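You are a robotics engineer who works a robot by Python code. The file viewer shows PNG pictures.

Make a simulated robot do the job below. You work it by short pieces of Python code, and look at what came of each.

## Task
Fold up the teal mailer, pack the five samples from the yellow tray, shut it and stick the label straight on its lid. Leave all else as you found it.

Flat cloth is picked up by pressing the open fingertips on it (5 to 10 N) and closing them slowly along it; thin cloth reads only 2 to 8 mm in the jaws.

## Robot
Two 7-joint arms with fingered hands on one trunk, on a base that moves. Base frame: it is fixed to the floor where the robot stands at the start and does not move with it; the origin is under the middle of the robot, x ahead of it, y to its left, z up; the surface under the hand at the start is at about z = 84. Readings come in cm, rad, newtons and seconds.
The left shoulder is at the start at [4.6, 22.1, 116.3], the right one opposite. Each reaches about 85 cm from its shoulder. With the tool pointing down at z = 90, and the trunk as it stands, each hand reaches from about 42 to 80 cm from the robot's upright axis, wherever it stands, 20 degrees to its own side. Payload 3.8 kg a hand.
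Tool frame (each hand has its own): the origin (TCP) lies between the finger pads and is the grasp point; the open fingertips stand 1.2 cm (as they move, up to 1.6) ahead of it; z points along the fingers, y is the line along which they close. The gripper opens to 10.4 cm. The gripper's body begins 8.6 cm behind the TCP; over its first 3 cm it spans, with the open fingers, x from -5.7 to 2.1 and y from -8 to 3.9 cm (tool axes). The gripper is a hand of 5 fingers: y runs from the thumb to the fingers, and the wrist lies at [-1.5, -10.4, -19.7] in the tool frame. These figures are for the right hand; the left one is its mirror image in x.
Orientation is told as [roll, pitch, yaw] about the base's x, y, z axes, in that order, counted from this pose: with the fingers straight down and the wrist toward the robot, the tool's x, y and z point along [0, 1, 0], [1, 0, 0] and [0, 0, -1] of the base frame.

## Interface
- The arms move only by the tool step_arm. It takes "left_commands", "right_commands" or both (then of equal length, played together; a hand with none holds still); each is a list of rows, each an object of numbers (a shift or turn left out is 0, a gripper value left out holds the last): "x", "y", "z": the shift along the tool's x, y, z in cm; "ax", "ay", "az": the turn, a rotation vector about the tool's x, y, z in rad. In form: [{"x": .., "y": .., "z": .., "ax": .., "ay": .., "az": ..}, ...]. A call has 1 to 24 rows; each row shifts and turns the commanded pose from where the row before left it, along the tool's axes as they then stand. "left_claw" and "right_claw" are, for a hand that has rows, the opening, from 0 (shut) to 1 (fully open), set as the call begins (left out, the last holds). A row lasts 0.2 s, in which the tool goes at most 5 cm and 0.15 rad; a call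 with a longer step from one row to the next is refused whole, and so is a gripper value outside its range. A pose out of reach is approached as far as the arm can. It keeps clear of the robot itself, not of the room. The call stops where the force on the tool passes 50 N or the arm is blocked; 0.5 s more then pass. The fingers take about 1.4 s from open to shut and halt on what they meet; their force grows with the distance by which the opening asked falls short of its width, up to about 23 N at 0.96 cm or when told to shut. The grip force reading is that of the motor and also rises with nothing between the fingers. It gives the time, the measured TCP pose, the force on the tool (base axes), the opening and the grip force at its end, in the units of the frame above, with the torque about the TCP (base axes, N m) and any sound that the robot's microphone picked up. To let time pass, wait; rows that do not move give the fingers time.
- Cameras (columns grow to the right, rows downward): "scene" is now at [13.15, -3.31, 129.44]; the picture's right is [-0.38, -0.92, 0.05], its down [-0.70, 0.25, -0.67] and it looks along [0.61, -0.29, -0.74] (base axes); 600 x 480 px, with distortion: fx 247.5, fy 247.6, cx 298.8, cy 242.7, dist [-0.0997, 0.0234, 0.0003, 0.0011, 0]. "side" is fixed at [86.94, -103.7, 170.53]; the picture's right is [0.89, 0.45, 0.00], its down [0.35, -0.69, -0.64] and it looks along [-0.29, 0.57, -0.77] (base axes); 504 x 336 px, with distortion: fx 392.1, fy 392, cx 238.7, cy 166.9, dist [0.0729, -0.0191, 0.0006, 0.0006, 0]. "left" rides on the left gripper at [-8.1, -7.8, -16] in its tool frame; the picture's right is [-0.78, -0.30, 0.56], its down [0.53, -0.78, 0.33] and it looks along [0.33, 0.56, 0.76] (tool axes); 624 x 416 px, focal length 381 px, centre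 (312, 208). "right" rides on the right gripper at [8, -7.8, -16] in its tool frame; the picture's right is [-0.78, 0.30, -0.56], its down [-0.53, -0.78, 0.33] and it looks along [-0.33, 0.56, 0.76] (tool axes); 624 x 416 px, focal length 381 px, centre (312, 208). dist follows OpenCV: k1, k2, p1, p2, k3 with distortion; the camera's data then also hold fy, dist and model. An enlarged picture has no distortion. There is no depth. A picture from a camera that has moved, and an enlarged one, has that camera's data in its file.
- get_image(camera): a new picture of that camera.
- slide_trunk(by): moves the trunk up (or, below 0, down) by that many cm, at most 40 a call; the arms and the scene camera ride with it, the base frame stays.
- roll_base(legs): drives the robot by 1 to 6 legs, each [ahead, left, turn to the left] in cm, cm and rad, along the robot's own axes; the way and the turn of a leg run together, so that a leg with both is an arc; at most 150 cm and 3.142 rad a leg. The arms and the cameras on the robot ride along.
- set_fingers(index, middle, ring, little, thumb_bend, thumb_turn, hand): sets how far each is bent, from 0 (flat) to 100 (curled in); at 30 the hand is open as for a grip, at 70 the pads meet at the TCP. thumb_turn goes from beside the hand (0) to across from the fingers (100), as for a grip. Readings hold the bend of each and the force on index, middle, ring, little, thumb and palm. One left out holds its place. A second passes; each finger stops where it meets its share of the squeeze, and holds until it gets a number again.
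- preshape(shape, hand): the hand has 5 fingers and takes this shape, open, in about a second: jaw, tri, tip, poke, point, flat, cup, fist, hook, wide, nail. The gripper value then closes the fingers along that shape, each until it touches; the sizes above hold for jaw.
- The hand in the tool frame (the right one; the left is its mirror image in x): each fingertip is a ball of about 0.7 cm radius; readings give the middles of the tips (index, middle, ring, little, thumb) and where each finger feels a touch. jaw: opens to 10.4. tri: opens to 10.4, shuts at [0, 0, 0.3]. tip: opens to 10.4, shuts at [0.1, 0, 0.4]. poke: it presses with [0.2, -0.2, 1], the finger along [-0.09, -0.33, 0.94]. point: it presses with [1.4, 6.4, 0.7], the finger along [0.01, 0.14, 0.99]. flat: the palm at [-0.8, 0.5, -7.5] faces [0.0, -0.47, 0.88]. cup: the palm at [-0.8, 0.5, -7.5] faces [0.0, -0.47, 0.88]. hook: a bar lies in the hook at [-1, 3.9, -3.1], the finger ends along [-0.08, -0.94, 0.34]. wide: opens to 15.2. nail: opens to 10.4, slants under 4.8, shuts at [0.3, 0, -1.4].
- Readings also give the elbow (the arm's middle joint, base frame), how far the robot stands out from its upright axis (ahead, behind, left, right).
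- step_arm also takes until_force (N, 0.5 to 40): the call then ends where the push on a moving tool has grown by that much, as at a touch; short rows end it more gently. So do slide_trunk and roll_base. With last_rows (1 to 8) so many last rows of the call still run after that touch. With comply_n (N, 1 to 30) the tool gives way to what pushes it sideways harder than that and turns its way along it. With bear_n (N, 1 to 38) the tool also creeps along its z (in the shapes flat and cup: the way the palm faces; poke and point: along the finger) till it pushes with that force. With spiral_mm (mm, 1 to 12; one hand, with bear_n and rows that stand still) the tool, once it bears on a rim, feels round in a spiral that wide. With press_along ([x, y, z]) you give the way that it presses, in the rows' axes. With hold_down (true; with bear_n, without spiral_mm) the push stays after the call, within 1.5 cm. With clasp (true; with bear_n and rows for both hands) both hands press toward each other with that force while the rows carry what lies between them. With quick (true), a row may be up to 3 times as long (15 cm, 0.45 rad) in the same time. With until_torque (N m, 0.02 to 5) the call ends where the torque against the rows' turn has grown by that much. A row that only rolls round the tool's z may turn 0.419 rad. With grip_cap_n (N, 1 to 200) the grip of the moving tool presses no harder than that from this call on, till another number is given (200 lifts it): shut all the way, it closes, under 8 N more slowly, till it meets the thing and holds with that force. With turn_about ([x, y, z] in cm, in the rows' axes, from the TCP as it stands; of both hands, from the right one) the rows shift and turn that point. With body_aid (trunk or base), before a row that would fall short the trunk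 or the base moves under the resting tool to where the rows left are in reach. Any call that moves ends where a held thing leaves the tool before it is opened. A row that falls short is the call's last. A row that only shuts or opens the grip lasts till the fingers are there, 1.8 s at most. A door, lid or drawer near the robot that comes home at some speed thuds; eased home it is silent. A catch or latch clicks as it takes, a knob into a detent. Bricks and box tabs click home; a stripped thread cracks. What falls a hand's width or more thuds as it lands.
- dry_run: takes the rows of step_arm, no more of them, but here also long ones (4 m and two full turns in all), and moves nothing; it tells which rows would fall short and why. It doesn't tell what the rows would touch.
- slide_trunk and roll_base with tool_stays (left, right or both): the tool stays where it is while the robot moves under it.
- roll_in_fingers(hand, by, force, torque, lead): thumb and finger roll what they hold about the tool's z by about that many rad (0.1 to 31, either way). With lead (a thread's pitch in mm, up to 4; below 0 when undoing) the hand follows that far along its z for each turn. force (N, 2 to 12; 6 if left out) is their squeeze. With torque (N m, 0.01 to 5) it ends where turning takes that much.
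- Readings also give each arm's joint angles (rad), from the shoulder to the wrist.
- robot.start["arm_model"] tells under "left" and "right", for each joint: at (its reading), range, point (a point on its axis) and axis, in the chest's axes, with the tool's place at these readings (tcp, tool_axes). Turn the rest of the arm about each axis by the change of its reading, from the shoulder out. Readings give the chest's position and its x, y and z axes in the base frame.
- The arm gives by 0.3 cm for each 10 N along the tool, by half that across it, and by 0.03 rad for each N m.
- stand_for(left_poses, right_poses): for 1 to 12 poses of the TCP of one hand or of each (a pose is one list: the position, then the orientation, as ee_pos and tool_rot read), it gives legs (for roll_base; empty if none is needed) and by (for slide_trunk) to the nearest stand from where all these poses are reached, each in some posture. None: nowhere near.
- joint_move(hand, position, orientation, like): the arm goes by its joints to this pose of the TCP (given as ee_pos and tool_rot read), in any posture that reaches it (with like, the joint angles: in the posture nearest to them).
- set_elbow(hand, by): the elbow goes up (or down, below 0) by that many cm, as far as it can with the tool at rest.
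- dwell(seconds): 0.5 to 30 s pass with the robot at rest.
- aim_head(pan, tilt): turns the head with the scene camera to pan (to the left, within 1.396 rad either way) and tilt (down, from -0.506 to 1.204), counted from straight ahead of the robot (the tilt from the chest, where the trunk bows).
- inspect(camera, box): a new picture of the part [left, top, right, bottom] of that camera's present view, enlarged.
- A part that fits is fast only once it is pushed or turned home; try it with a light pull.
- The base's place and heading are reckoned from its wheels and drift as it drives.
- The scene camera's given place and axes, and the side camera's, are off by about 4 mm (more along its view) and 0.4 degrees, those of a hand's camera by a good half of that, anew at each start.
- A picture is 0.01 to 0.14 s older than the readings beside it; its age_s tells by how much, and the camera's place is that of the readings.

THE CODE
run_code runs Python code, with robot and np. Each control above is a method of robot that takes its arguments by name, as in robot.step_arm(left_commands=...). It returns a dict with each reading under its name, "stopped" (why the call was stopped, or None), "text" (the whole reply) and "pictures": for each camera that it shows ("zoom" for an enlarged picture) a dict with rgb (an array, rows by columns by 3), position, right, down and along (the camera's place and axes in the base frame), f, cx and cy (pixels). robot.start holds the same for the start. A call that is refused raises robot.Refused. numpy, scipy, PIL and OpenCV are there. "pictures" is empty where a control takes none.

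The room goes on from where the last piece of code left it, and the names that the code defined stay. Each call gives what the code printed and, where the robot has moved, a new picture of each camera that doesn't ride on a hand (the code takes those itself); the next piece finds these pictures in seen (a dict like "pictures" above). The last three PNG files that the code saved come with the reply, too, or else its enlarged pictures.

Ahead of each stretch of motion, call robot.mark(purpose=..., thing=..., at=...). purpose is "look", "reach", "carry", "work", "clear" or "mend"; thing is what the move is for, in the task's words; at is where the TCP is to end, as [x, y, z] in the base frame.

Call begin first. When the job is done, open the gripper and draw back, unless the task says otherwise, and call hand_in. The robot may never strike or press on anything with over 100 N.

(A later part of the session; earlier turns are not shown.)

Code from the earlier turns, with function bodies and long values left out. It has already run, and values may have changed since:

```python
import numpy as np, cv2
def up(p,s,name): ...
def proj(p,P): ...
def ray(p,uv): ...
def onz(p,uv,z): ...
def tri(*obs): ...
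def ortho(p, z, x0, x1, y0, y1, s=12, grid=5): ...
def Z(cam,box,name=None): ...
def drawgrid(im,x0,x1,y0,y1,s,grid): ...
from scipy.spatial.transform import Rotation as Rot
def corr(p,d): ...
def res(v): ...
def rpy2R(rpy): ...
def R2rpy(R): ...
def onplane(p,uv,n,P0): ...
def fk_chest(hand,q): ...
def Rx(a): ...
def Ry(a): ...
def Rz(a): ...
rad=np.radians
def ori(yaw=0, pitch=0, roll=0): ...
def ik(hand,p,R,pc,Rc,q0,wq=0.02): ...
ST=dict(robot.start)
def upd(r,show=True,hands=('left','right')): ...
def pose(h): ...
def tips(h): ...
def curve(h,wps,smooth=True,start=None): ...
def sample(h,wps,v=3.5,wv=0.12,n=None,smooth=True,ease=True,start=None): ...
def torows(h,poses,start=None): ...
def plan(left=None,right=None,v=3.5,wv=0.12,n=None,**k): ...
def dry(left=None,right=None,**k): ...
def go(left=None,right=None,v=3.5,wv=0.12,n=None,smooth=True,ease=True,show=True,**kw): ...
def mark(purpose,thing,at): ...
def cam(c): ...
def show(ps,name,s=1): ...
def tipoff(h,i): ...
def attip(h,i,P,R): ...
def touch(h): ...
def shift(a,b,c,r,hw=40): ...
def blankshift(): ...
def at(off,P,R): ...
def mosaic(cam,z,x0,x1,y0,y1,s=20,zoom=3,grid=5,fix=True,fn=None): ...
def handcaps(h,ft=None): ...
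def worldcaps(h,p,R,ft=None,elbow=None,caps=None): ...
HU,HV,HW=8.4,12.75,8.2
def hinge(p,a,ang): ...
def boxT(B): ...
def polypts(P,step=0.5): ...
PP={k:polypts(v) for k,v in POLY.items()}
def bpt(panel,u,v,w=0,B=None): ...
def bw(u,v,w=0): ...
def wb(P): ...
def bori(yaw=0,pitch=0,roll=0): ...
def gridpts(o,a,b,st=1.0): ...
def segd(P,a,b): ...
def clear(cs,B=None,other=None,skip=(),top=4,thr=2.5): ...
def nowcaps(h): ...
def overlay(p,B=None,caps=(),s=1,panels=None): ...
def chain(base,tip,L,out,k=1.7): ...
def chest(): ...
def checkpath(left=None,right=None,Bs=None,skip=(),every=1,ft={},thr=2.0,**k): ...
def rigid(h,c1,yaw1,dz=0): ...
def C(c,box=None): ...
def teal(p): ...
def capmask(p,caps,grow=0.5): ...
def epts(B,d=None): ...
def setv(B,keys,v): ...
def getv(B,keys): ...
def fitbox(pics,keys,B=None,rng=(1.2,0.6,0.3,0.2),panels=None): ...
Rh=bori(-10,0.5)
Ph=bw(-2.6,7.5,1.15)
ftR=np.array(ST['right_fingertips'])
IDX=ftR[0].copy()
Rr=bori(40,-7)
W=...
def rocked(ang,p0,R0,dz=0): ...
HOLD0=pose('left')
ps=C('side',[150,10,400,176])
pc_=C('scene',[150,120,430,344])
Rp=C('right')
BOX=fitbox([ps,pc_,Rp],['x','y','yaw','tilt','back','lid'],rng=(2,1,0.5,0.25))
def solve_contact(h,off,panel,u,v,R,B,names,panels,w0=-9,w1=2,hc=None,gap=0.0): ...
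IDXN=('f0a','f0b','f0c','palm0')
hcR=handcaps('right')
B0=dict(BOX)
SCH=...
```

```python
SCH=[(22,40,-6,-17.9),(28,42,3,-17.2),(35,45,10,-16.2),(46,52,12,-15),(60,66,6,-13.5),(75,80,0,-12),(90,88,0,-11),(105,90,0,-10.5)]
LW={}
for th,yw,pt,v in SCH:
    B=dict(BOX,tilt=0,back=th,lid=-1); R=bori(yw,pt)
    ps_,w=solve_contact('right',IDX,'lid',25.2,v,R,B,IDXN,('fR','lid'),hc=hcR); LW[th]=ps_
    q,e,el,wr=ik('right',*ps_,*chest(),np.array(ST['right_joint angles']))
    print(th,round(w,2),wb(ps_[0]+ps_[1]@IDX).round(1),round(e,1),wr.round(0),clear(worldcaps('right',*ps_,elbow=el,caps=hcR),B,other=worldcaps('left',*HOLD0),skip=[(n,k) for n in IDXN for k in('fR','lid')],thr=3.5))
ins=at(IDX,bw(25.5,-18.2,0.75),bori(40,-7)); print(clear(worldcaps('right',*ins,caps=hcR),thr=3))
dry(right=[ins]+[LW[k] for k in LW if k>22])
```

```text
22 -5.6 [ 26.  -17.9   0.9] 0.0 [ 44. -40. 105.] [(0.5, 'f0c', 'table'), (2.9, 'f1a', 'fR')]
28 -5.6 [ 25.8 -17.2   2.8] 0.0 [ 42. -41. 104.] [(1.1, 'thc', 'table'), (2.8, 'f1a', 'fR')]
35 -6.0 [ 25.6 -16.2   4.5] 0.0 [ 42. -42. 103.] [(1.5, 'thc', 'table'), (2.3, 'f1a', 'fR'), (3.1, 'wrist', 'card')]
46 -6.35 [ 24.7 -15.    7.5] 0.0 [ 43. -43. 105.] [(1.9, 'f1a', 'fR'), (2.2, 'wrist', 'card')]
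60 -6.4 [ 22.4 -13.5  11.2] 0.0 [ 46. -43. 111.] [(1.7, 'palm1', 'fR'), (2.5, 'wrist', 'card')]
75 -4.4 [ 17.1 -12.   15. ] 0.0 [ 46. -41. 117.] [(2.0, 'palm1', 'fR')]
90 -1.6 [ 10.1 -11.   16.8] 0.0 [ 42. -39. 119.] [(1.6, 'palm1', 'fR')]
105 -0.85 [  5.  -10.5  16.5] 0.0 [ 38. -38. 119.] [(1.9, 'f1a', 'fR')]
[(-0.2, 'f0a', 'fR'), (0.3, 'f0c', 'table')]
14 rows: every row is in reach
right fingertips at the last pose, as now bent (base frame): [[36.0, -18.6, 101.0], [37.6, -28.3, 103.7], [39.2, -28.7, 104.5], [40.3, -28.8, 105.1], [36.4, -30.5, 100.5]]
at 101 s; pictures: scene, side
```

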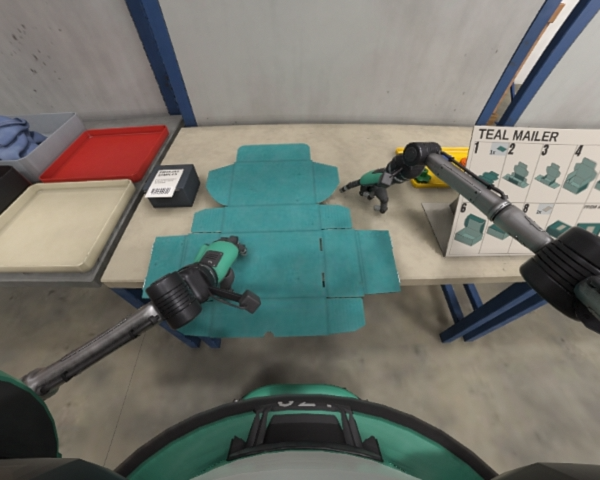

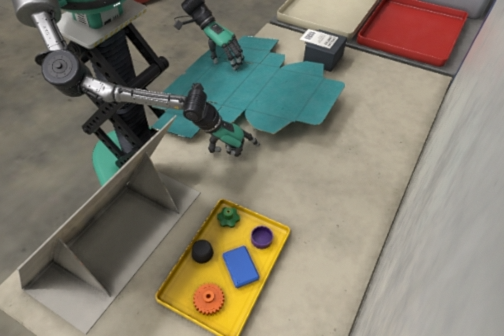

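```python
def contact_info(h,ps_,B,names,panels,hc,ref):
    p,R=ps_; T=boxT(B); best=None
    for k in panels:
        G=PP[k]@T[k][:3,:3].T+T[k][:3,3]
        for n,a,b,r in hc:
            if n not in names: continue
            a,b=p+R@a,p+R@b; d=segd(G,a,b)-r; i=d.argmin()
            if best is None or d[i]<best[0]:
                t=np.clip((G[i]-a)@(b-a)/((b-a)@(b-a)),0,1); nn=G[i]-a-t*(b-a); best=(d[i],n,k,PP[k][i,:2].round(1),(T[ref][:3,:3].T@nn/np.linalg.norm(nn)).round(2))
    return best[1:]
for uu in (25.2,23.8):
  print(uu)
  SCH=[(21,42,-6,-17.0,uu),(28,44,3,-16.3,uu),(35,47,9,-15.5,uu),(46,53,10,-14.3,uu+.3),(60,66,5,-13,uu+.7),(75,80,0,-12,25.2),(90,88,0,-11,25.2),(105,90,0,-10.5,25.2)]
  LW={}
  for th,yw,pt,v,u in SCH:
    B=dict(BOX,tilt=0,back=th,lid=-1); R=bori(yw,pt)
    ps_,w=solve_contact('right',IDX,'lid',u,v,R,B,IDXN,('fR','lid'),hc=hcR); LW[th]=ps_
    q,e,el,wr=ik('right',*ps_,*chest(),np.array(ST['right_joint angles']))
    print(th,round(w,2),wb(ps_[0]+ps_[1]@IDX).round(1),contact_info('right',ps_,B,IDXN,('fR','lid'),hcR,'lid'),clear(worldcaps('right',*ps_,elbow=el,caps=hcR),B,skip=[(n,k) for n in IDXN for k in('fR','lid')],thr=3))
ins=at(IDX,bw(24.1,-17.5,0.75),bori(41,-7)); print(clear(worldcaps('right',*ins,caps=hcR),thr=3))
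```

```text
25.2
21 -7.0 [ 26.5 -17.   -0.7] ('f0a', 'fR', array([ 24. , -18.9]), array([0.11, 0.85, 0.51])) [(-1.1, 'f0c', 'table'), (1.9, 'f1a', 'fR')]
28 -6.65 [ 26.3 -16.3   1.8] ('f0a', 'fR', array([ 24. , -18.9]), array([0.08, 0.8 , 0.6 ])) [(0.2, 'thc', 'table'), (2.0, 'f1a', 'fR')]
35 -6.7 [ 26.  -15.5   4. ] ('f0a', 'fR', array([ 24. , -18.9]), array([-0.11,  0.78,  0.62])) [(1.1, 'thc', 'table'), (1.8, 'palm1', 'fR')]
46 -7.2 [ 25.5 -14.3   7.1] ('f0a', 'fR', array([ 25.8, -18.9]), array([-0.  ,  0.72,  0.7 ])) [(1.5, 'palm1', 'fR')]
60 -7.1 [ 23.4 -13.   11.4] ('palm0', 'fR', array([ 29.3, -18.9]), array([0.07, 0.55, 0.83])) [(1.9, 'palm1', 'fR')]
75 -4.4 [ 17.1 -12.   15. ] ('palm0', 'fR', array([ 29.9, -18.7]), array([-0.62,  0.12,  0.77])) [(2.0, 'palm1', 'fR')]
90 -1.6 [ 10.1 -11.   16.8] ('f0a', 'fR', array([ 30.6, -16.7]), array([-0.13, -0.03,  0.99])) [(1.6, 'palm1', 'fR')]
105 -0.85 [  5.  -10.5  16.5] ('f0c', 'lid', array([ 25.1, -10.3]), array([-0.17,  0.09,  0.98])) [(1.9, 'f1a', 'fR')]
23.8
21 -6.15 [ 24.9 -17.   -0.4] ('f0a', 'fR', array([ 23.3, -18.6]), array([0.42, 0.73, 0.54])) [(-0.8, 'f0c', 'table'), (2.0, 'f1a', 'fR')]
28 -6.0 [ 24.8 -16.3   1.8] ('f0a', 'fR', array([ 23.3, -18.6]), array([0.43, 0.66, 0.62])) [(0.1, 'thc', 'table'), (2.0, 'f1a', 'fR')]
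35 -6.25 [ 24.6 -15.5   3.5] ('f0a', 'fR', array([ 23.3, -18.6]), array([0.3 , 0.68, 0.67])) [(0.7, 'thc', 'table'), (1.7, 'f1a', 'fR')]
46 -7.15 [ 24.5 -14.3   6.1] ('f0a', 'fR', array([ 24.3, -18.9]), array([-0.05,  0.72,  0.69])) [(1.5, 'palm1', 'fR')]
60 -7.1 [ 22.7 -13.   10.2] ('palm0', 'fR', array([ 27.8, -18.9]), array([0.04, 0.55, 0.83])) [(1.9, 'palm1', 'fR')]
75 -4.4 [ 17.1 -12.   15. ] ('palm0', 'fR', array([ 29.9, -18.7]), array([-0.62,  0.12,  0.77])) [(2.0, 'palm1', 'fR')]
90 -1.6 [ 10.1 -11.   16.8] ('f0a', 'fR', array([ 30.6, -16.7]), array([-0.13, -0.03,  0.99])) [(1.6, 'palm1', 'fR')]
105 -0.85 [  5.  -10.5  16.5] ('f0c', 'lid', array([ 25.1, -10.3]), array([-0.17,  0.09,  0.98])) [(1.9, 'f1a', 'fR')]
[(-0.4, 'f0a', 'fR'), (0.3, 'f0c', 'table')]
at 101 s; pictures: none, as the robot has not moved
```

```python
mark('work','fold up the back wall and lid',LW[28][0])
ins=at(IDX,bw(24.2,-17.8,0.7),bori(41,-7))
go(right=[ins],v=1.2,until_force=3,show=False)
print(wb(tips('right')[0]),ST['right_force'],ST['right_finger forces'])
go(left=[rocked(7,*HOLD0,dz=-0.12),rocked(0,*HOLD0,dz=-0.15)],right=[at(IDX,bw(24.5,-17.2,1.1),bori(42,-2)),LW[28]],n=8,until_force=20)
r=upd(robot.step_arm(left_commands=[{}]*4,bear_n=26,hold_down=True)); print(touch('left'),touch('right'))
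BOX.update(tilt=0,back=26,lid=0)
ps=C('side',[150,0,400,166]); pc_=C('scene',[150,110,430,334]); Rp=C('right')
BOX=fitbox([ps,pc_,Rp],['x','y','yaw','back','lid','fR'],rng=(3,1.5,0.6,0.25))
show([overlay(ps,s=1.5),overlay(Rp,s=1.1)],'a.png')
```

```text
[ 24.263 -17.758   0.653] [-0.1, -0.9, -0.2] [0.2, 0.0, 0.0, 0.0, 0.1, 0.1]
t 104.7 stopped: None {'left_touch': [None, [0.7, 4.88, 1.12], None, None, [-0.07, -5.33, 1.0]], 'right_touch': [[1.7, 9.79, -2.87], None, None, None, None], "left joints allow a turn about the tool's z of": [4.014, -1.396], "right joints allow a turn about the tool's z of": [2.443, -0.698]}
  left [29.56, -0.41, 85.51] [ -0.2  -1.6 -12.7] F [-1.3, 0.7, 5.1] w 8.45 ff [0.1, 4.0, 0.0, 0.0, 0.6, 0.0] elb [ -0.  30. 101.]
  right [49.55, -32.38, 83.59] [ 0.1 -2.8 41.5] F [0.1, 0.1, -0.6] w 10.71 ff [1.5, 0.0, 0.0, 0.0, 0.0, 0.1] elb [ 10. -50. 107.]
t 106.0 stopped: None {'left_mean force': [-1.84, 1.17, 20.5], 'left_still pressing with': 26, 'left_touch': [None, [1.04, 4.95, 1.15], None, None, [0.01, -5.84, 0.9]], 'right_mean force': [0.45, 0.13, -1.34], 'right_touch': [[1.61, 9.28, -2.38], None, None, None, None], "left joints allow a turn about the tool's z of": [4.014, -1.396]}
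  left [29.69, -0.49, 85.36] [ -0.1  -1.6 -12.7] F [-2.7, 1.9, 27.1] w 8.32 ff [0.0, 11.4, 0.0, 0.0, 15.9, 0.0] elb [ -0.  30. 101.]
  right [49.48, -32.24, 83.74] [-0.1 -2.8 41.5] F [0.9, -0.6, -1.0] w 10.16 ff [1.4, 0.0, 0.1, 0.0, 0.0, 0.1] elb [ 10. -50. 107.]
{1: ([34.78, -0.57, 84.35], [0.11, -0.05, -0.85]), 4: ([24.02, 0.79, 84.3], [-0.61, 0.04, -0.69])} {0: ([55.26, -24.96, 86.57], [-0.15, 0.52, 0.67])}
{'x': 32.63, 'y': -7.81, 'yaw': 1.87, 'back': 6.7, 'lid': 27.24, 'fR': -20.28} n 353 med 0.051 {'front': 62, 'lid': 46, 'tuck': 1, 'efL': 8, 'ebL': 28, 'iL': 33, 'fL': 10, 'efR': 18, 'ebR': 38, 'sR': 5, 'iR': 75, 'fR': 29}
at 106 s; pictures: scene, side, a.png
```

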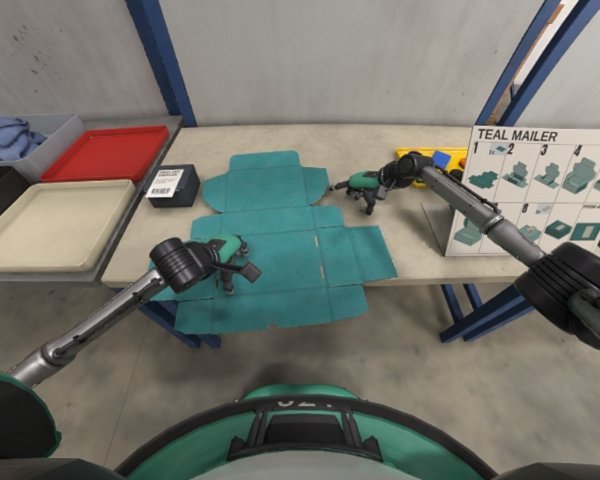

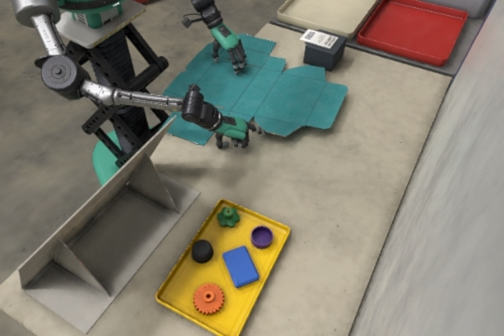

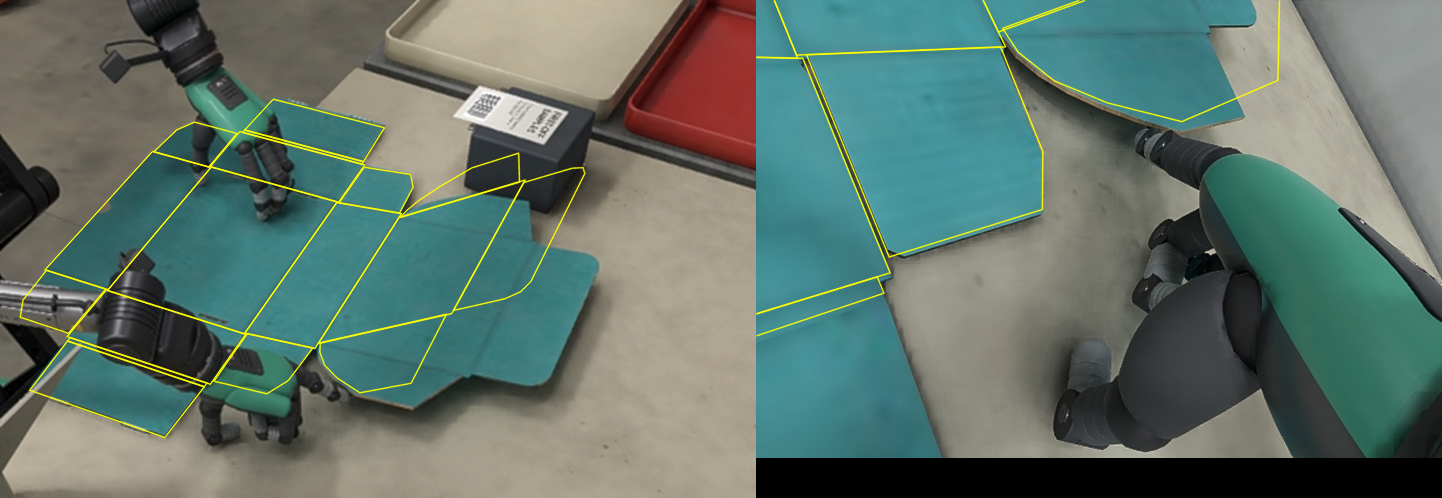

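```python
BOX.update(back=7.5,lid=0,fR=0)
BOX=fitbox([ps,pc_,Rp],['x','y','yaw','back','lid','fR','tuck'],rng=(1.5,0.8,0.4,0.25))
print(wb(tips('right')[0]),wb(tips('left')), wb(touch('right')[0][0]))
Rz_=C('right',[260,60,460,193])
show([overlay(ps,s=1.3),overlay(Rz_,s=1.1)],'a.png')
```

```text
{'x': 32.63, 'y': -7.77, 'yaw': 1.89, 'back': 7.06, 'lid': -0.59, 'fR': 8.09, 'tuck': -0.8} n 491 med 0.044 {'front': 62, 'lid': 5, 'tuck': 105, 'efL': 8, 'ebL': 27, 'iL': 33, 'fL': 55, 'efR': 18, 'ebR': 37, 'sR': 4, 'iR': 75, 'fR': 62}
[ 22.186 -18.458   1.548] [[ 1.89   5.576  0.757]
 [ 2.283  7.179  0.845]
 [ 2.726  8.8    1.164]
 [ 2.993 10.313  2.65 ]
 [-7.713  8.782  0.634]] [ 22.055 -17.925   2.22 ]
at 106 s; pictures: a.png
```

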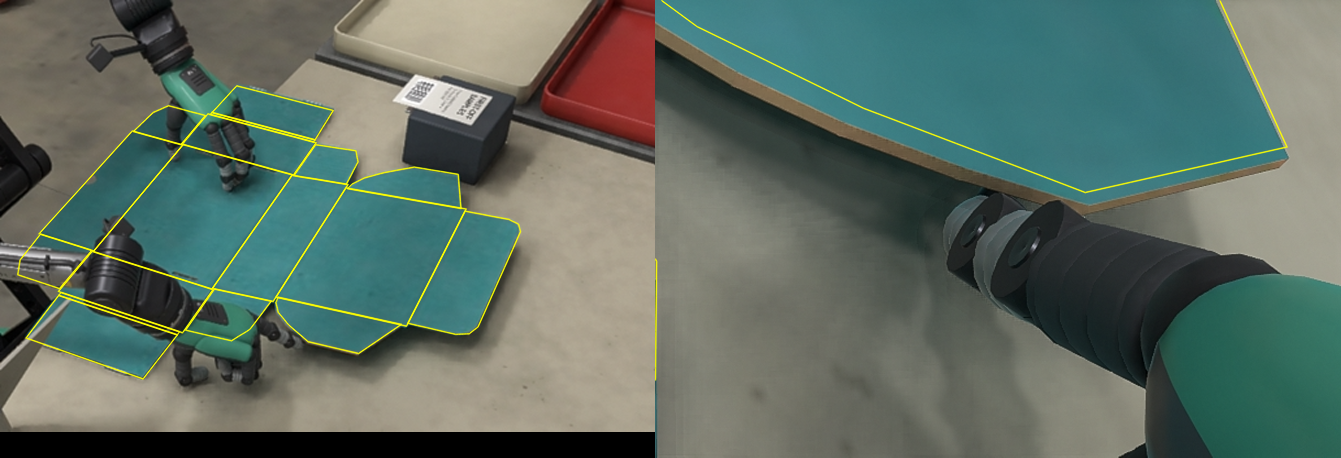

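```python
W=[at(IDX,bw(23.2,-17,1.7),bori(40,3)),at(IDX,bw(24.4,-15.4,2.4),bori(42,6)),at(IDX,bw(25.2,-13.6,3.6),bori(45,11))]
checkpath(right=W,skip=('fR','lid'),v=1.0,thr=2.5,every=2)
mark('work','fold up the back wall and lid',W[-1][0])
go(right=W,v=0.8,until_force=6); print(touch('right'))
BOX.update(back=24,fR=20)
ps=C('side',[150,0,400,166]); pc_=C('scene',[150,90,430,314]); Rp=C('right')
BOX=fitbox([ps,pc_,Rp],['x','y','yaw','back','lid','fR'],rng=(3,2,1,0.6,0.25))
show([overlay(ps,s=1.5),overlay(Rp,s=1.1)],'a.png')
```

```text
0 right [(0.1, 'thc', 'table')]
2 right [(0.1, 'thc', 'table')]
4 right [(0.2, 'thc', 'table')]
6 right [(0.3, 'thc', 'table')]
7 right [(0.4, 'thc', 'table')]
t 108.1 stopped: stopped in row 6 (right hand): the force on the tool changed by as much as was asked; the commanded pose now lies on the row's line, as far along as the tool got {'left_still pressing with': 26, 'left_touch': [None, [1.01, 5.21, 1.21], None, None, [-0.1, -5.61, 1.01]], 'right_touch': [[0.8, 8.84, -3.19], None, None, None, None], "right joints allow a turn about the tool's z of": [2.269, -0.524], 'stopped in row 6 (right hand)': "the force on the tool changed by as much as was asked; the commanded pose now lies on the row's line, as far along as the tool got"}
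  right [51.24, -30.18, 83.74] [ 0.2 -5.  43.4] F [-1.4, -3.0, -1.9] w 10.24 ff [3.4, 0.0, 0.0, 0.0, 0.0, 0.0] elb [ 12. -48. 107.]
  off target right [-2.01 -2.63 -0.57]
{0: ([56.9, -23.75, 87.69], [-0.54, 0.02, 1.23])}
{'x': 33.2, 'y': -7.59, 'yaw': 4.48, 'back': 6.76, 'lid': 23.13, 'fR': -19.37} n 309 med 0.075 {'front': 30, 'lid': 38, 'efL': 8, 'ebL': 26, 'iL': 32, 'fL': 12, 'efR': 18, 'ebR': 36, 'iR': 88, 'fR': 21}
at 108 s; pictures: scene, side, a.png
```

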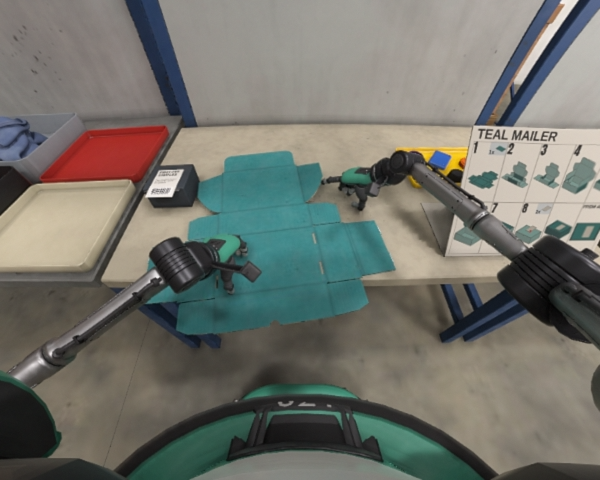

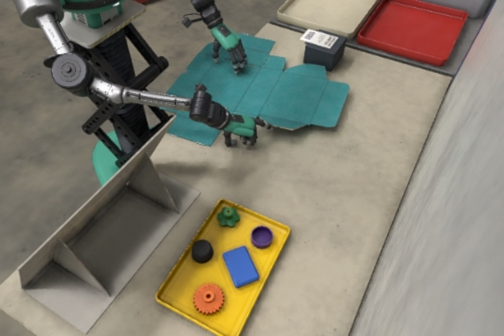

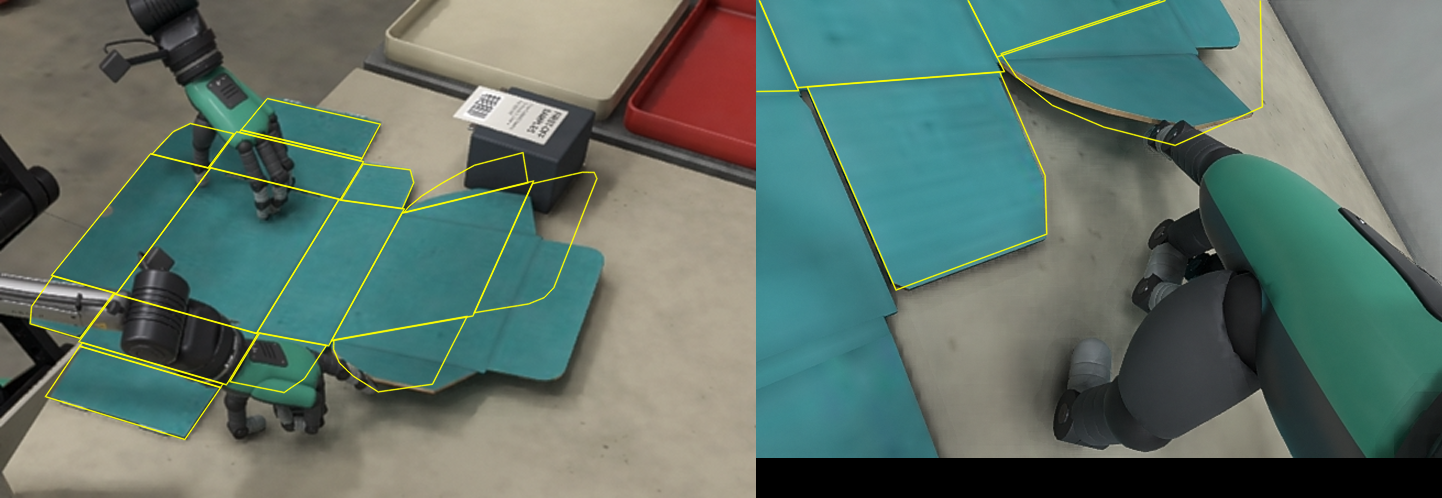

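```python
BOX.update(back=7,lid=0,fR=22)
BOX=fitbox([ps,pc_,Rp],['x','y','yaw','back','lid','fR','tuck'],rng=(1.5,0.8,0.4,0.25))
print(wb(tips('right')[0]), wb(touch('right')[0][0]), bpt('fL',29.85,18.93),bpt('fL',23.75,18.93))
Rz_=C('right',[260,60,460,193])
show([overlay(ps,s=1.3),overlay(Rz_,s=1.1)],'a.png')
```

```text
{'x': 33.19, 'y': -7.58, 'yaw': 4.47, 'back': 6.75, 'lid': -1.65, 'fR': 21.25, 'tuck': -0.82} n 472 med 0.057 {'front': 30, 'lid': 6, 'tuck': 109, 'efL': 8, 'ebL': 26, 'iL': 32, 'fL': 55, 'efR': 18, 'ebR': 36, 'iR': 89, 'fR': 63}
[ 22.912 -18.034   2.105] [ 22.377 -17.973   3.34 ] [61.365 13.615 86.49 ] [55.308 13.141 85.948]
at 109 s; pictures: a.png
```

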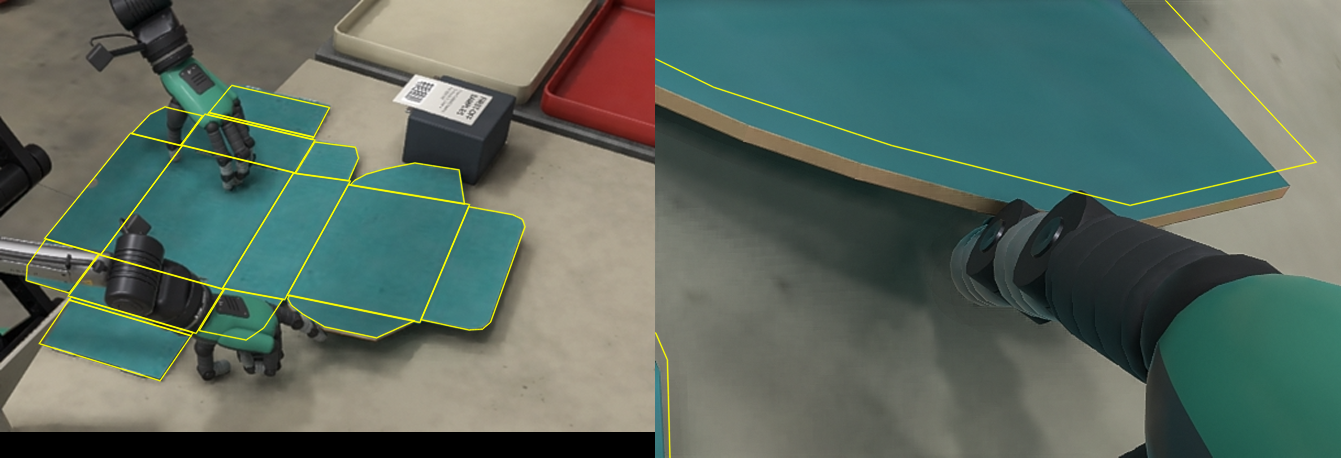

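```python
p,R=pose('right'); CO=np.array([0.9,8.84,-3.15]); c0=wb(p+R@CO); print(c0)
def arcb(c,da,dv=0):
    d=Ry(-rad(da))@(c-[HU,0,0]); return bw(*(d+[HU,dv,0]))
W=[at(CO,arcb(c0,6,-0.2),bori(39,10)),at(CO,arcb(c0,15,-0.2),bori(39,17)),at(CO,arcb(c0,26,-0.1),bori(41,21))]
checkpath(right=W,skip=('fR','lid'),v=1.0,thr=3,every=2)
go(right=W,v=1.0,until_force=6); print(touch('right'))
ps=C('side',[150,0,400,166]); pc_=C('scene',[150,90,430,314]); Rp=C('right')
show([ps,Rp],'a.png',1.2)
```

```text
[ 22.314 -17.891   3.299]
0 right [(0.5, 'thc', 'table')]
2 right [(1.7, 'thc', 'table')]
4 right [(2.8, 'thc', 'table'), (2.9, 'wrist', 'card')]
t 112.1 stopped: None {'left_still pressing with': 26, 'left_touch': [None, [1.01, 5.0, 1.24], None, None, [0.01, -5.62, 1.0]], "right joints allow a turn about the tool's z of": [0.175, -1.047]}
  right [49.79, -29.49, 87.3] [ -0.4 -21.7  46. ] F [-0.1, 0.7, -0.2] w 10.39 ff [0.0, 0.1, 0.0, 0.0, 0.0, 0.0] elb [  7. -51. 104.]
None
at 112 s; pictures: scene, side, a.png
```

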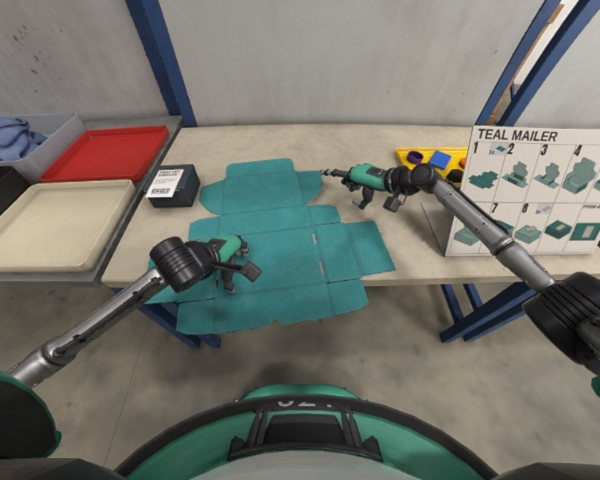

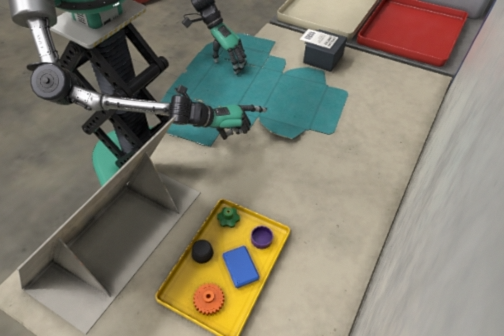

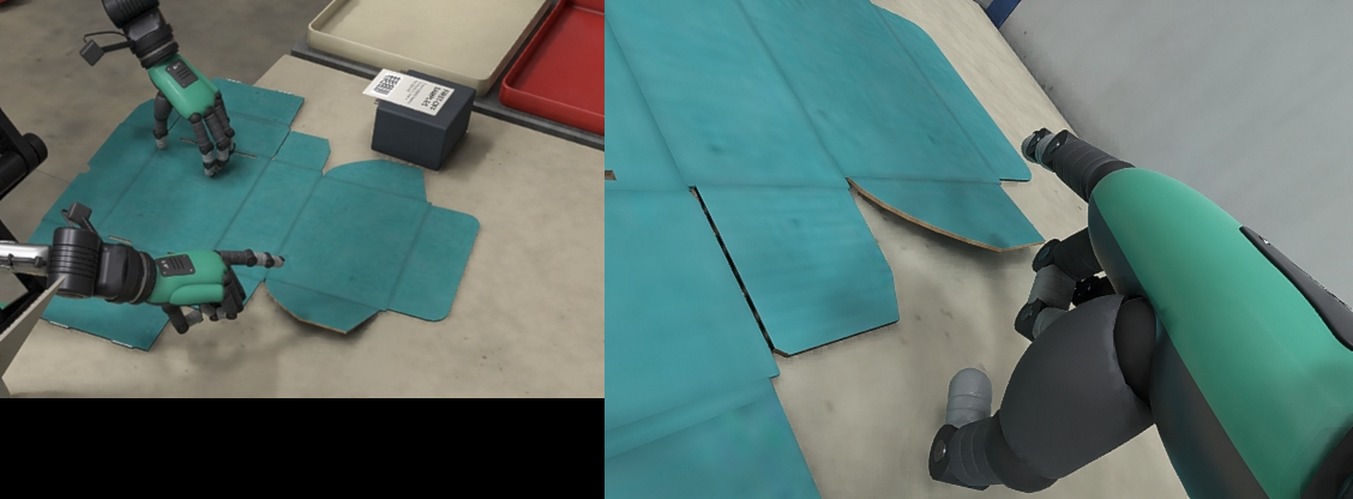

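```python
BOX.update(back=0.5,lid=0,fR=25,tuck=0)
BOX=fitbox([ps,pc_,Rp],['x','y','yaw','back','lid','fR'],rng=(1.5,0.8,0.4,0.25))
B1=fitbox([ps],['x','y','yaw','fR']);B2=fitbox([pc_],['x','y','yaw','fR']);B3=fitbox([Rp],['x','y','yaw','fR'])
show([overlay(ps,s=1.3),overlay(Rp,s=1.1)],'a.png')
```

```text
{'x': 33.16, 'y': -7.57, 'yaw': 4.48, 'back': 1.12, 'lid': -1.36, 'fR': 12.38} n 510 med 0.045 {'front': 29, 'lid': 8, 'tuck': 136, 'efL': 8, 'ebL': 27, 'iL': 32, 'fL': 56, 'efR': 18, 'ebR': 41, 'sR': 3, 'iR': 78, 'fR': 74}
{'x': 33.14, 'y': -7.47, 'yaw': 4.32, 'fR': 12.41} n 230 med 0.054 {'front': 29, 'lid': 3, 'tuck': 48, 'efL': 9, 'ebL': 17, 'iL': 33, 'fL': 28, 'ebR': 5, 'iR': 30, 'fR': 28}
{'x': 33.14, 'y': -7.63, 'yaw': 4.59, 'fR': 12.09} n 197 med 0.029 {'lid': 3, 'tuck': 48, 'ebL': 9, 'fL': 28, 'efR': 18, 'ebR': 18, 'sR': 5, 'iR': 44, 'fR': 24}
{'x': 33.15, 'y': -7.7, 'yaw': 4.72, 'fR': 12.24} n 89 med 0.031 {'lid': 2, 'tuck': 41, 'ebR': 18, 'sR': 1, 'iR': 5, 'fR': 22}
at 112 s; pictures: a.png
```

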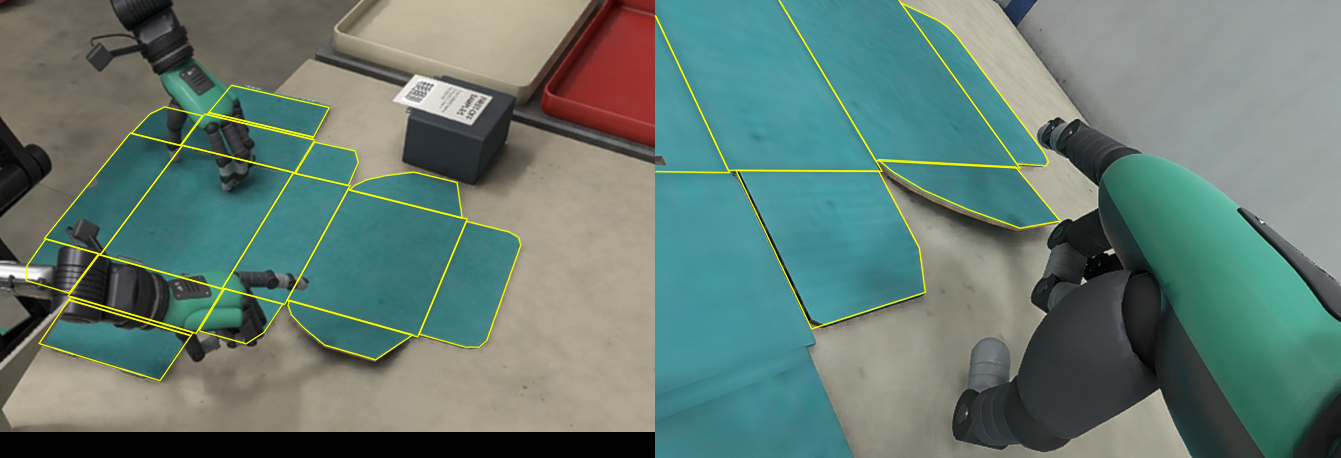

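```python
BOX.update(back=0,lid=0)
Bn=dict(BOX,c=np.array([31.7,-7.5,84.35]),yaw=-0.066,ue=-4.1,tilt=25)
BOXsave=dict(BOX); BOX.update(Bn)
ALLN=tuple(c[0] for c in hcR if c[0] not in('wrist','flange','cam','stalk'))
def evalpose(B,u,v,yw,pt,rl):
    R=bori(yw,pt,rl); T=boxT(B); n=T['lid'][:3,2]
    G=np.vstack([PP[k][::2]@T[k][:3,:3].T+T[k][:3,3] for k in('fR','lid','ebR','back','sR','iR')])
    hc=[c for c in hcR if c[0] in ALLN]
    w=-9.0
    for it in range(14):
        p,_=at(IDX,bpt('lid',u,v,w,B),R); d=min(segd(G,p+R@a,p+R@b).min()-r-0.1 for n_,a,b,r in hc)
        if d<0.03: break
        w+=d
    q,e,el,wr=ik('right',p,R,*chest(),np.array(ST['right_joint angles']))
    cl=clear(worldcaps('right',p,R,elbow=el,caps=hcR),B,thr=4,top=5)
    return (p,R),round(w,1),round(e,1),wr.round(0),cl
for u,v,yw,pt,rl in [(24,-9,55,28,0),(24,-9,65,30,0),(22,-9,65,30,0),(22,-9,65,36,0),(26,-9,55,34,0),(26,-9,55,34,15),(26,-9,55,34,-15),(23,-9,72,30,0),(24,-9,60,40,0)]:
    print((u,v,yw,pt,rl),*evalpose(Bn,u,v,yw,pt,rl)[1:])
BOX.update(BOXsave)
```

```text
(24, -9, 55, 28, 0) -5.1 0.0 [ 41. -40.  98.] [(0.0, 'palm0', 'fR'), (0.5, 'tha', 'ebR'), (0.8, 'thc', 'table'), (1.4, 'f0a', 'lid'), (3.6, 'palm0', 'back')]
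(24, -9, 65, 30, 0) -4.0 0.0 [ 44. -42.  98.] [(-0.0, 'palm0', 'fR'), (0.9, 'f0a', 'lid'), (1.4, 'thc', 'table'), (2.4, 'tha', 'ebR')]
(22, -9, 65, 30, 0) -3.6 0.0 [ 42. -42.  98.] [(0.0, 'f0a', 'fR'), (0.5, 'f0a', 'lid'), (0.7, 'tha', 'ebR'), (1.0, 'thb', 'table'), (3.1, 'f0a', 'back')]
(22, -9, 65, 36, 0) -2.8 0.0 [ 41. -42.  96.] [(-0.0, 'f0a', 'fR'), (0.2, 'f0a', 'lid'), (0.5, 'thb', 'table'), (0.8, 'palm0', 'ebR'), (2.8, 'f0a', 'back')]
(26, -9, 55, 34, 0) -4.2 0.0 [ 42. -40.  97.] [(0.0, 'palm0', 'fR'), (1.0, 'f0a', 'lid'), (1.3, 'thb', 'table'), (1.7, 'tha', 'ebR'), (3.9, 'cam', 'iR')]
(26, -9, 55, 34, 15) -4.1 0.0 [ 42. -41.  96.] [(0.0, 'palm0', 'fR'), (1.0, 'f0a', 'lid'), (1.3, 'tha', 'ebR'), (1.5, 'thb', 'table')]
(26, -9, 55, 34, -15) -4.3 0.0 [ 41. -39.  98.] [(-0.0, 'palm0', 'fR'), (0.9, 'f0a', 'lid'), (1.6, 'thb', 'table'), (2.0, 'cam', 'iR'), (2.2, 'tha', 'ebR')]
(23, -9, 72, 30, 0) -3.5 0.0 [ 46. -43.  98.] [(0.0, 'palm0', 'fR'), (0.7, 'f0a', 'lid'), (1.4, 'thc', 'table'), (3.1, 'tha', 'ebR')]
(24, -9, 60, 40, 0) -2.9 0.0 [ 41. -41.  95.] [(0.0, 'palm0', 'fR'), (0.3, 'f0a', 'lid'), (0.5, 'thb', 'table'), (1.3, 'tha', 'ebR'), (2.3, 'cam', 'iR')]
at 112 s; pictures: none, as the robot has not moved
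```

```python
Rr=ori(33,-8); Pp=bw(4,-11,0)
mark('mend','turn the teal mailer square again',at(IDX,Pp+[-3,-1,0.5],Rr)[0])
go(right=[at(IDX,Pp+[6,-2,6],ori(38,5)),at(IDX,Pp+[0.5,0,2.2],Rr),at(IDX,Pp+[0,0,0.9],Rr)],show=False)
r=upd(robot.step_arm(left_commands=[{}]*4,bear_n=7,hold_down=True),hands=('left',))
go(right=[at(IDX,Pp+[0,0,0.15],Rr)],v=0.4,ease=False); 
p,R=pose('right')
go(right=[(p+[-3.3,-1.0,0],R)],v=0.8)
BOX.update(c=np.array([31.7,-8,84.35]),yaw=-0.055)
ps=C('side',[150,0,400,166]); pc_=C('scene',[150,110,430,334])
BOX=fitbox([ps,pc_],['x','y','yaw','fR'],rng=(1.5,0.8,0.4,0.25)); print(wb(tips('left')))
show([overlay(ps,s=1.3),overlay(pc_,s=1.0)],'a.png')
```

```text
t 115.4 stopped: None {'left_mean force': [-1.55, -0.24, 10.97], 'left_still pressing with': 7, 'left_touch': [None, [1.01, 4.95, 1.33], None, None, [-0.39, -5.18, 1.11]], 'right_mean force': [0.19, 0.21, 0.17], "left joints allow a turn about the tool's z of": [4.014, -1.396]}
  left [29.53, -0.61, 85.54] [ -0.3  -0.9 -12.8] F [-1.1, -1.0, 6.7] w 8.3 ff [0.1, 2.3, 0.1, 0.0, 5.2, 0.1] elb [ -0.  29. 101.]
t 116.3 stopped: None {'left_still pressing with': 7, 'left_touch': [None, [0.98, 5.07, 1.17], None, None, [-0.35, -5.32, 1.15]], 'right_touch': [[1.14, 9.41, -1.66], None, None, None, None], "right joints allow a turn about the tool's z of": [1.396, -3.316]}
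  right [30.99, -24.35, 84.03] [ 0.   7.6 33.1] F [-1.3, 0.5, 3.4] w 10.47 ff [3.6, 0.1, 0.0, 0.1, 0.1, 0.0] elb [  3. -54. 104.]
t 117.9 stopped: None {'left_still pressing with': 7, 'left_touch': [None, [1.01, 4.95, 1.22], None, None, [0.07, -5.61, 1.0]], 'right_touch': [[0.76, 9.6, -1.62], None, None, None, None], "right joints allow a turn about the tool's z of": [1.222, -3.491]}
  right [27.72, -25.48, 83.94] [-0.2  7.7 32.8] F [0.0, 1.0, 0.9] w 10.63 ff [1.4, 0.1, 0.0, 0.0, 0.1, 0.0] elb [  1. -56. 105.]
{'x': 33.1, 'y': -7.5, 'yaw': 4.15, 'fR': 13.13} n 451 med 0.052 {'front': 53, 'lid': 7, 'tuck': 96, 'efL': 10, 'ebL': 26, 'iL': 32, 'fL': 56, 'efR': 30, 'ebR': 36, 'sR': 2, 'pR': 1, 'iR': 47, 'fR': 55}
[[ 1.447  5.265  0.769]
 [ 2.017  6.9    0.716]
 [ 2.415  8.453  1.169]
 [ 2.804  9.948  2.614]
 [-7.949  8.742  0.687]]
at 118 s; pictures: scene, side, a.png
```

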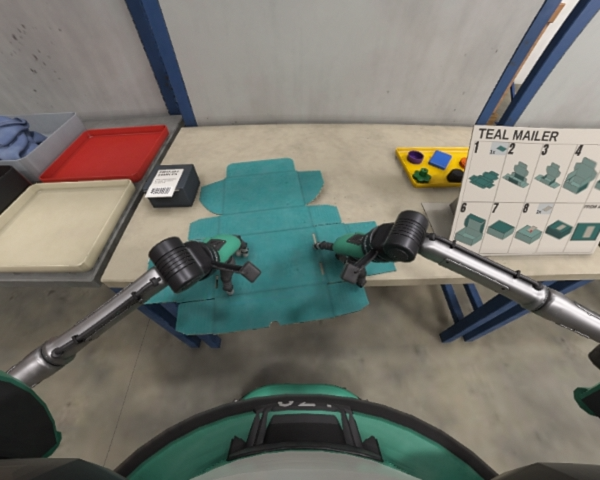

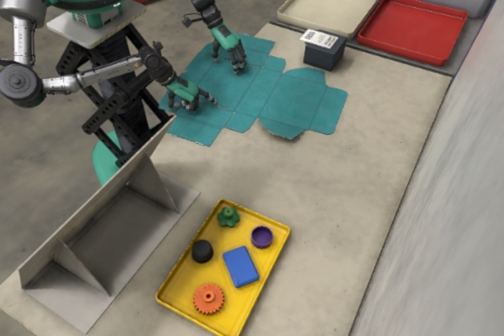

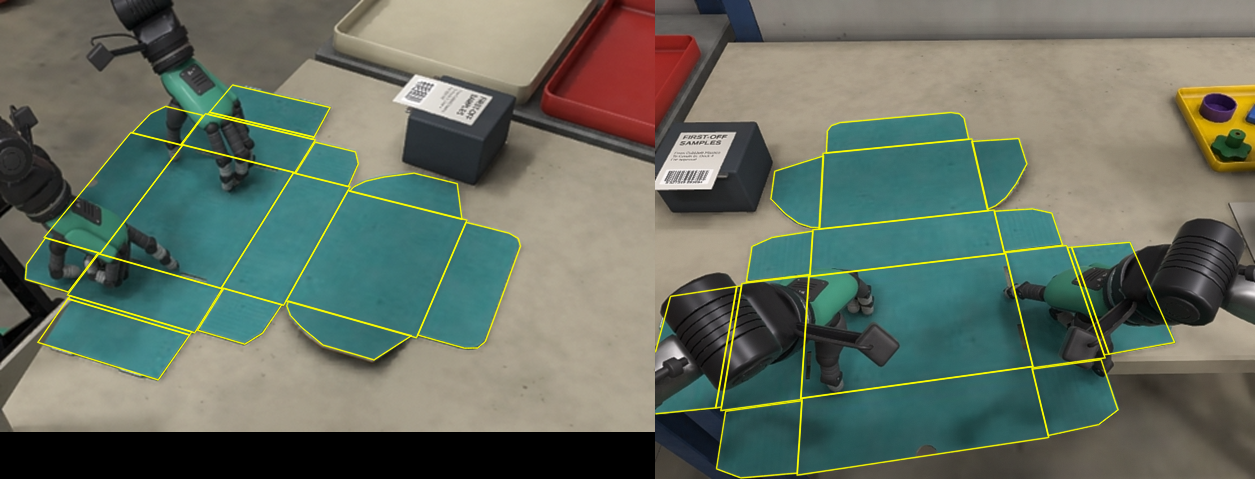

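```python
p,R=pose('right'); dn=(R.T@np.array([0,0,-1.])).tolist()
r=upd(robot.step_arm(right_commands=[{}]*4,bear_n=9,press_along=dn),hands=('right',))
p,R=pose('right')
go(right=[(p+[-3.1,-0.5,0],R)],v=0.7,bear_n=9,press_along=dn)
BOX.update(c=np.array([31.9,-8,84.35]),yaw=-0.045)
ps=C('side',[150,0,400,166]); pc_=C('scene',[150,110,430,334])
BOX=fitbox([ps,pc_],['x','y','yaw','fR'],rng=(2.5,1.5,0.8,0.4,0.25)); print(wb(tips('left')))
show([overlay(ps,s=1.3),overlay(pc_,s=1.0)],'a.png')
```

```text
t 119.2 stopped: None {'left_mean force': [-0.75, -0.34, 7.41], 'left_still pressing with': 7, 'left_touch': [None, [0.94, 5.13, 1.16], None, None, [0.1, -5.5, 0.96]], 'right_mean force': [1.46, -1.47, 6.15], 'right_touch': [[0.89, 9.28, -1.66], None, None, None, None], "right joints allow a turn about the tool's z of": [1.222, -3.491]}
  right [27.74, -25.26, 83.77] [-0.1  6.6 32.8] F [-1.5, 1.5, 8.7] w 10.4 ff [7.8, 0.0, 0.0, 0.0, 0.1, 0.0] elb [  1. -56. 105.]
t 121.0 stopped: None {'left_still pressing with': 7, 'left_touch': [None, [1.0, 4.97, 1.2], None, None, [0.05, -5.43, 1.05]], 'right_touch': [[0.86, 9.53, -1.82], None, None, None, None], "right joints allow a turn about the tool's z of": [1.222, -3.491]}
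  right [24.92, -25.67, 83.49] [-0.3  6.4 32.8] F [4.6, 0.4, 8.5] w 10.57 ff [8.5, 0.0, 0.0, 0.0, 0.0, 0.0] elb [ -1. -58. 106.]
  off target right [ 0.28  0.09 -0.28]
{'x': 33.11, 'y': -7.53, 'yaw': 4.18, 'fR': 13.31} n 449 med 0.057 {'front': 56, 'lid': 6, 'tuck': 96, 'efL': 9, 'ebL': 26, 'sL': 2, 'iL': 32, 'fL': 55, 'efR': 13, 'ebR': 36, 'sR': 2, 'iR': 60, 'fR': 56}
[[ 1.421  5.293  0.721]
 [ 1.992  6.927  0.662]
 [ 2.393  8.481  1.112]
 [ 2.789  9.979  2.552]
 [-7.849  8.694  0.551]]
at 121 s; pictures: scene, side, a.png
```

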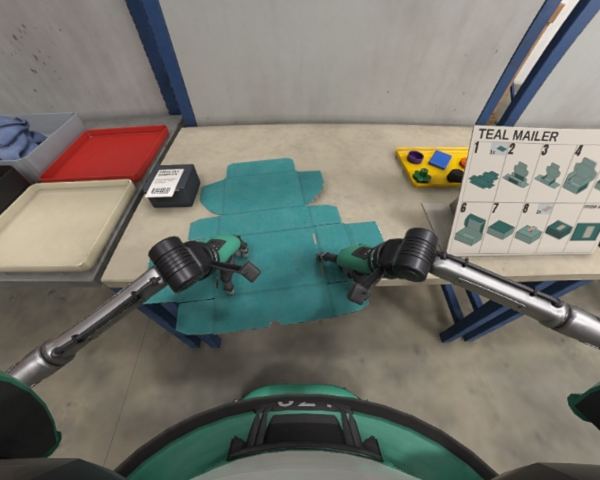

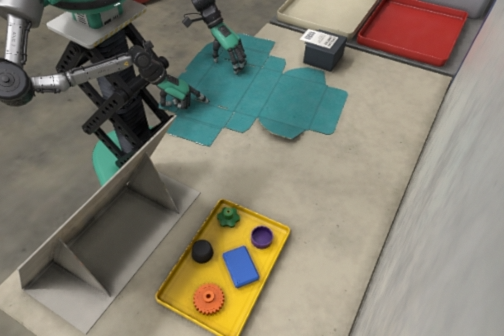

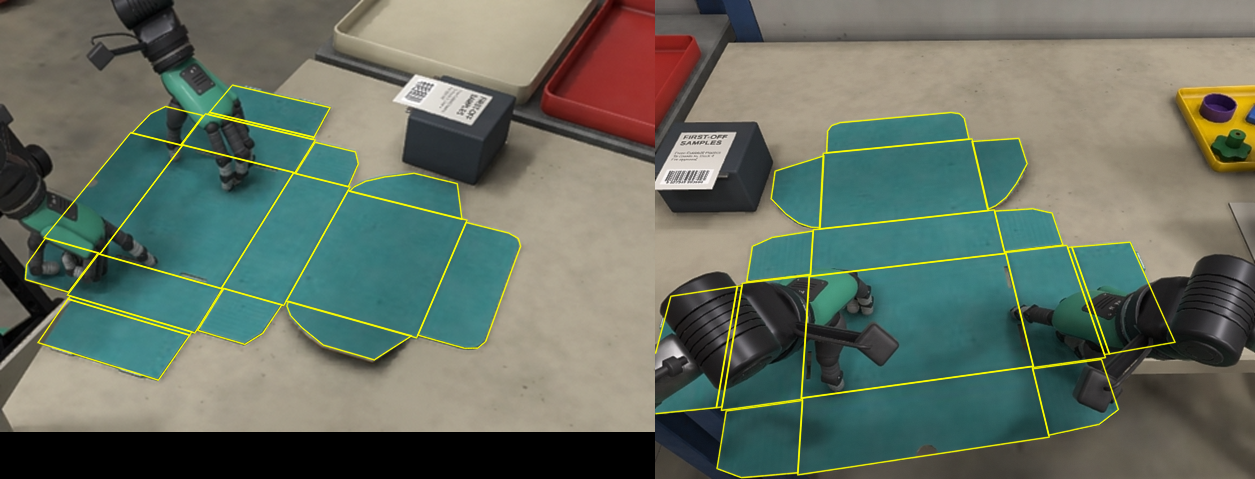

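```python
Rr=ori(25,-9); Pp=bw(9.9,-24.5,0)
W=[at(IDX,bw(0,-13,2.2),ori(31,-8)),at(IDX,Pp+[-2,1,2.4],Rr),at(IDX,Pp+[0,0,1.0],Rr)]
checkpath(right=W,skip=('table','base','sR','iR','pR','efR'),thr=3)
mark('mend','turn the teal mailer square again',at(IDX,Pp+[-5,-1.5,0.5],Rr)[0])
go(right=W,show=False)
go(right=[at(IDX,Pp+[0,0,0.2],Rr)],v=0.25,ease=False,until_force=1.5,show=False); print(wb(tips('right')[0]),touch('right'))
p,R=pose('right')
go(right=[(p+[-5.0,-1.2,0],R)],v=0.9,until_force=6)
BOX.update(c=np.array([31.9,-8,84.35]),yaw=-0.055)
ps=C('side',[150,0,400,166]); pc_=C('scene',[150,110,430,334])
BOX=fitbox([ps,pc_],['x','y','yaw','fR'],rng=(2.5,1.5,0.8,0.4,0.25)); print(wb(tips('left')))
show([overlay(ps,s=1.3),overlay(pc_,s=1.0)],'a.png')
```

```text
3 right [(2.7, 'f0c', 'ebR')]
[ 10.178 -24.538   0.479] None
t 127.3 stopped: None {'left_still pressing with': 7, 'left_touch': [None, [1.02, 4.89, 1.14], None, None, [-0.2, -5.58, 0.98]], 'right_touch': [[1.15, 9.06, -1.33], None, None, None, None], "right joints allow a turn about the tool's z of": [2.618, -3.142]}
  right [31.86, -37.54, 84.56] [-0.1  9.  25.2] F [0.3, -0.5, 3.5] w 10.21 ff [3.4, 0.0, 0.1, 0.0, 0.1, 0.0] elb [ -2. -60. 109.]
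  off target right [0.14 0.06 0.39]
{'x': 32.98, 'y': -7.6, 'yaw': 3.6, 'fR': 13.35} n 460 med 0.053 {'front': 67, 'lid': 6, 'tuck': 96, 'efL': 9, 'ebL': 26, 'sL': 1, 'iL': 33, 'fL': 55, 'efR': 18, 'ebR': 36, 'sR': 3, 'iR': 54, 'fR': 56}
[[ 1.49   5.333  0.744]
 [ 1.835  6.931  0.749]
 [ 2.433  8.527  1.148]
 [ 2.819 10.022  2.594]
 [-7.765  8.668  0.656]]
at 127 s; pictures: scene, side, a.png
```

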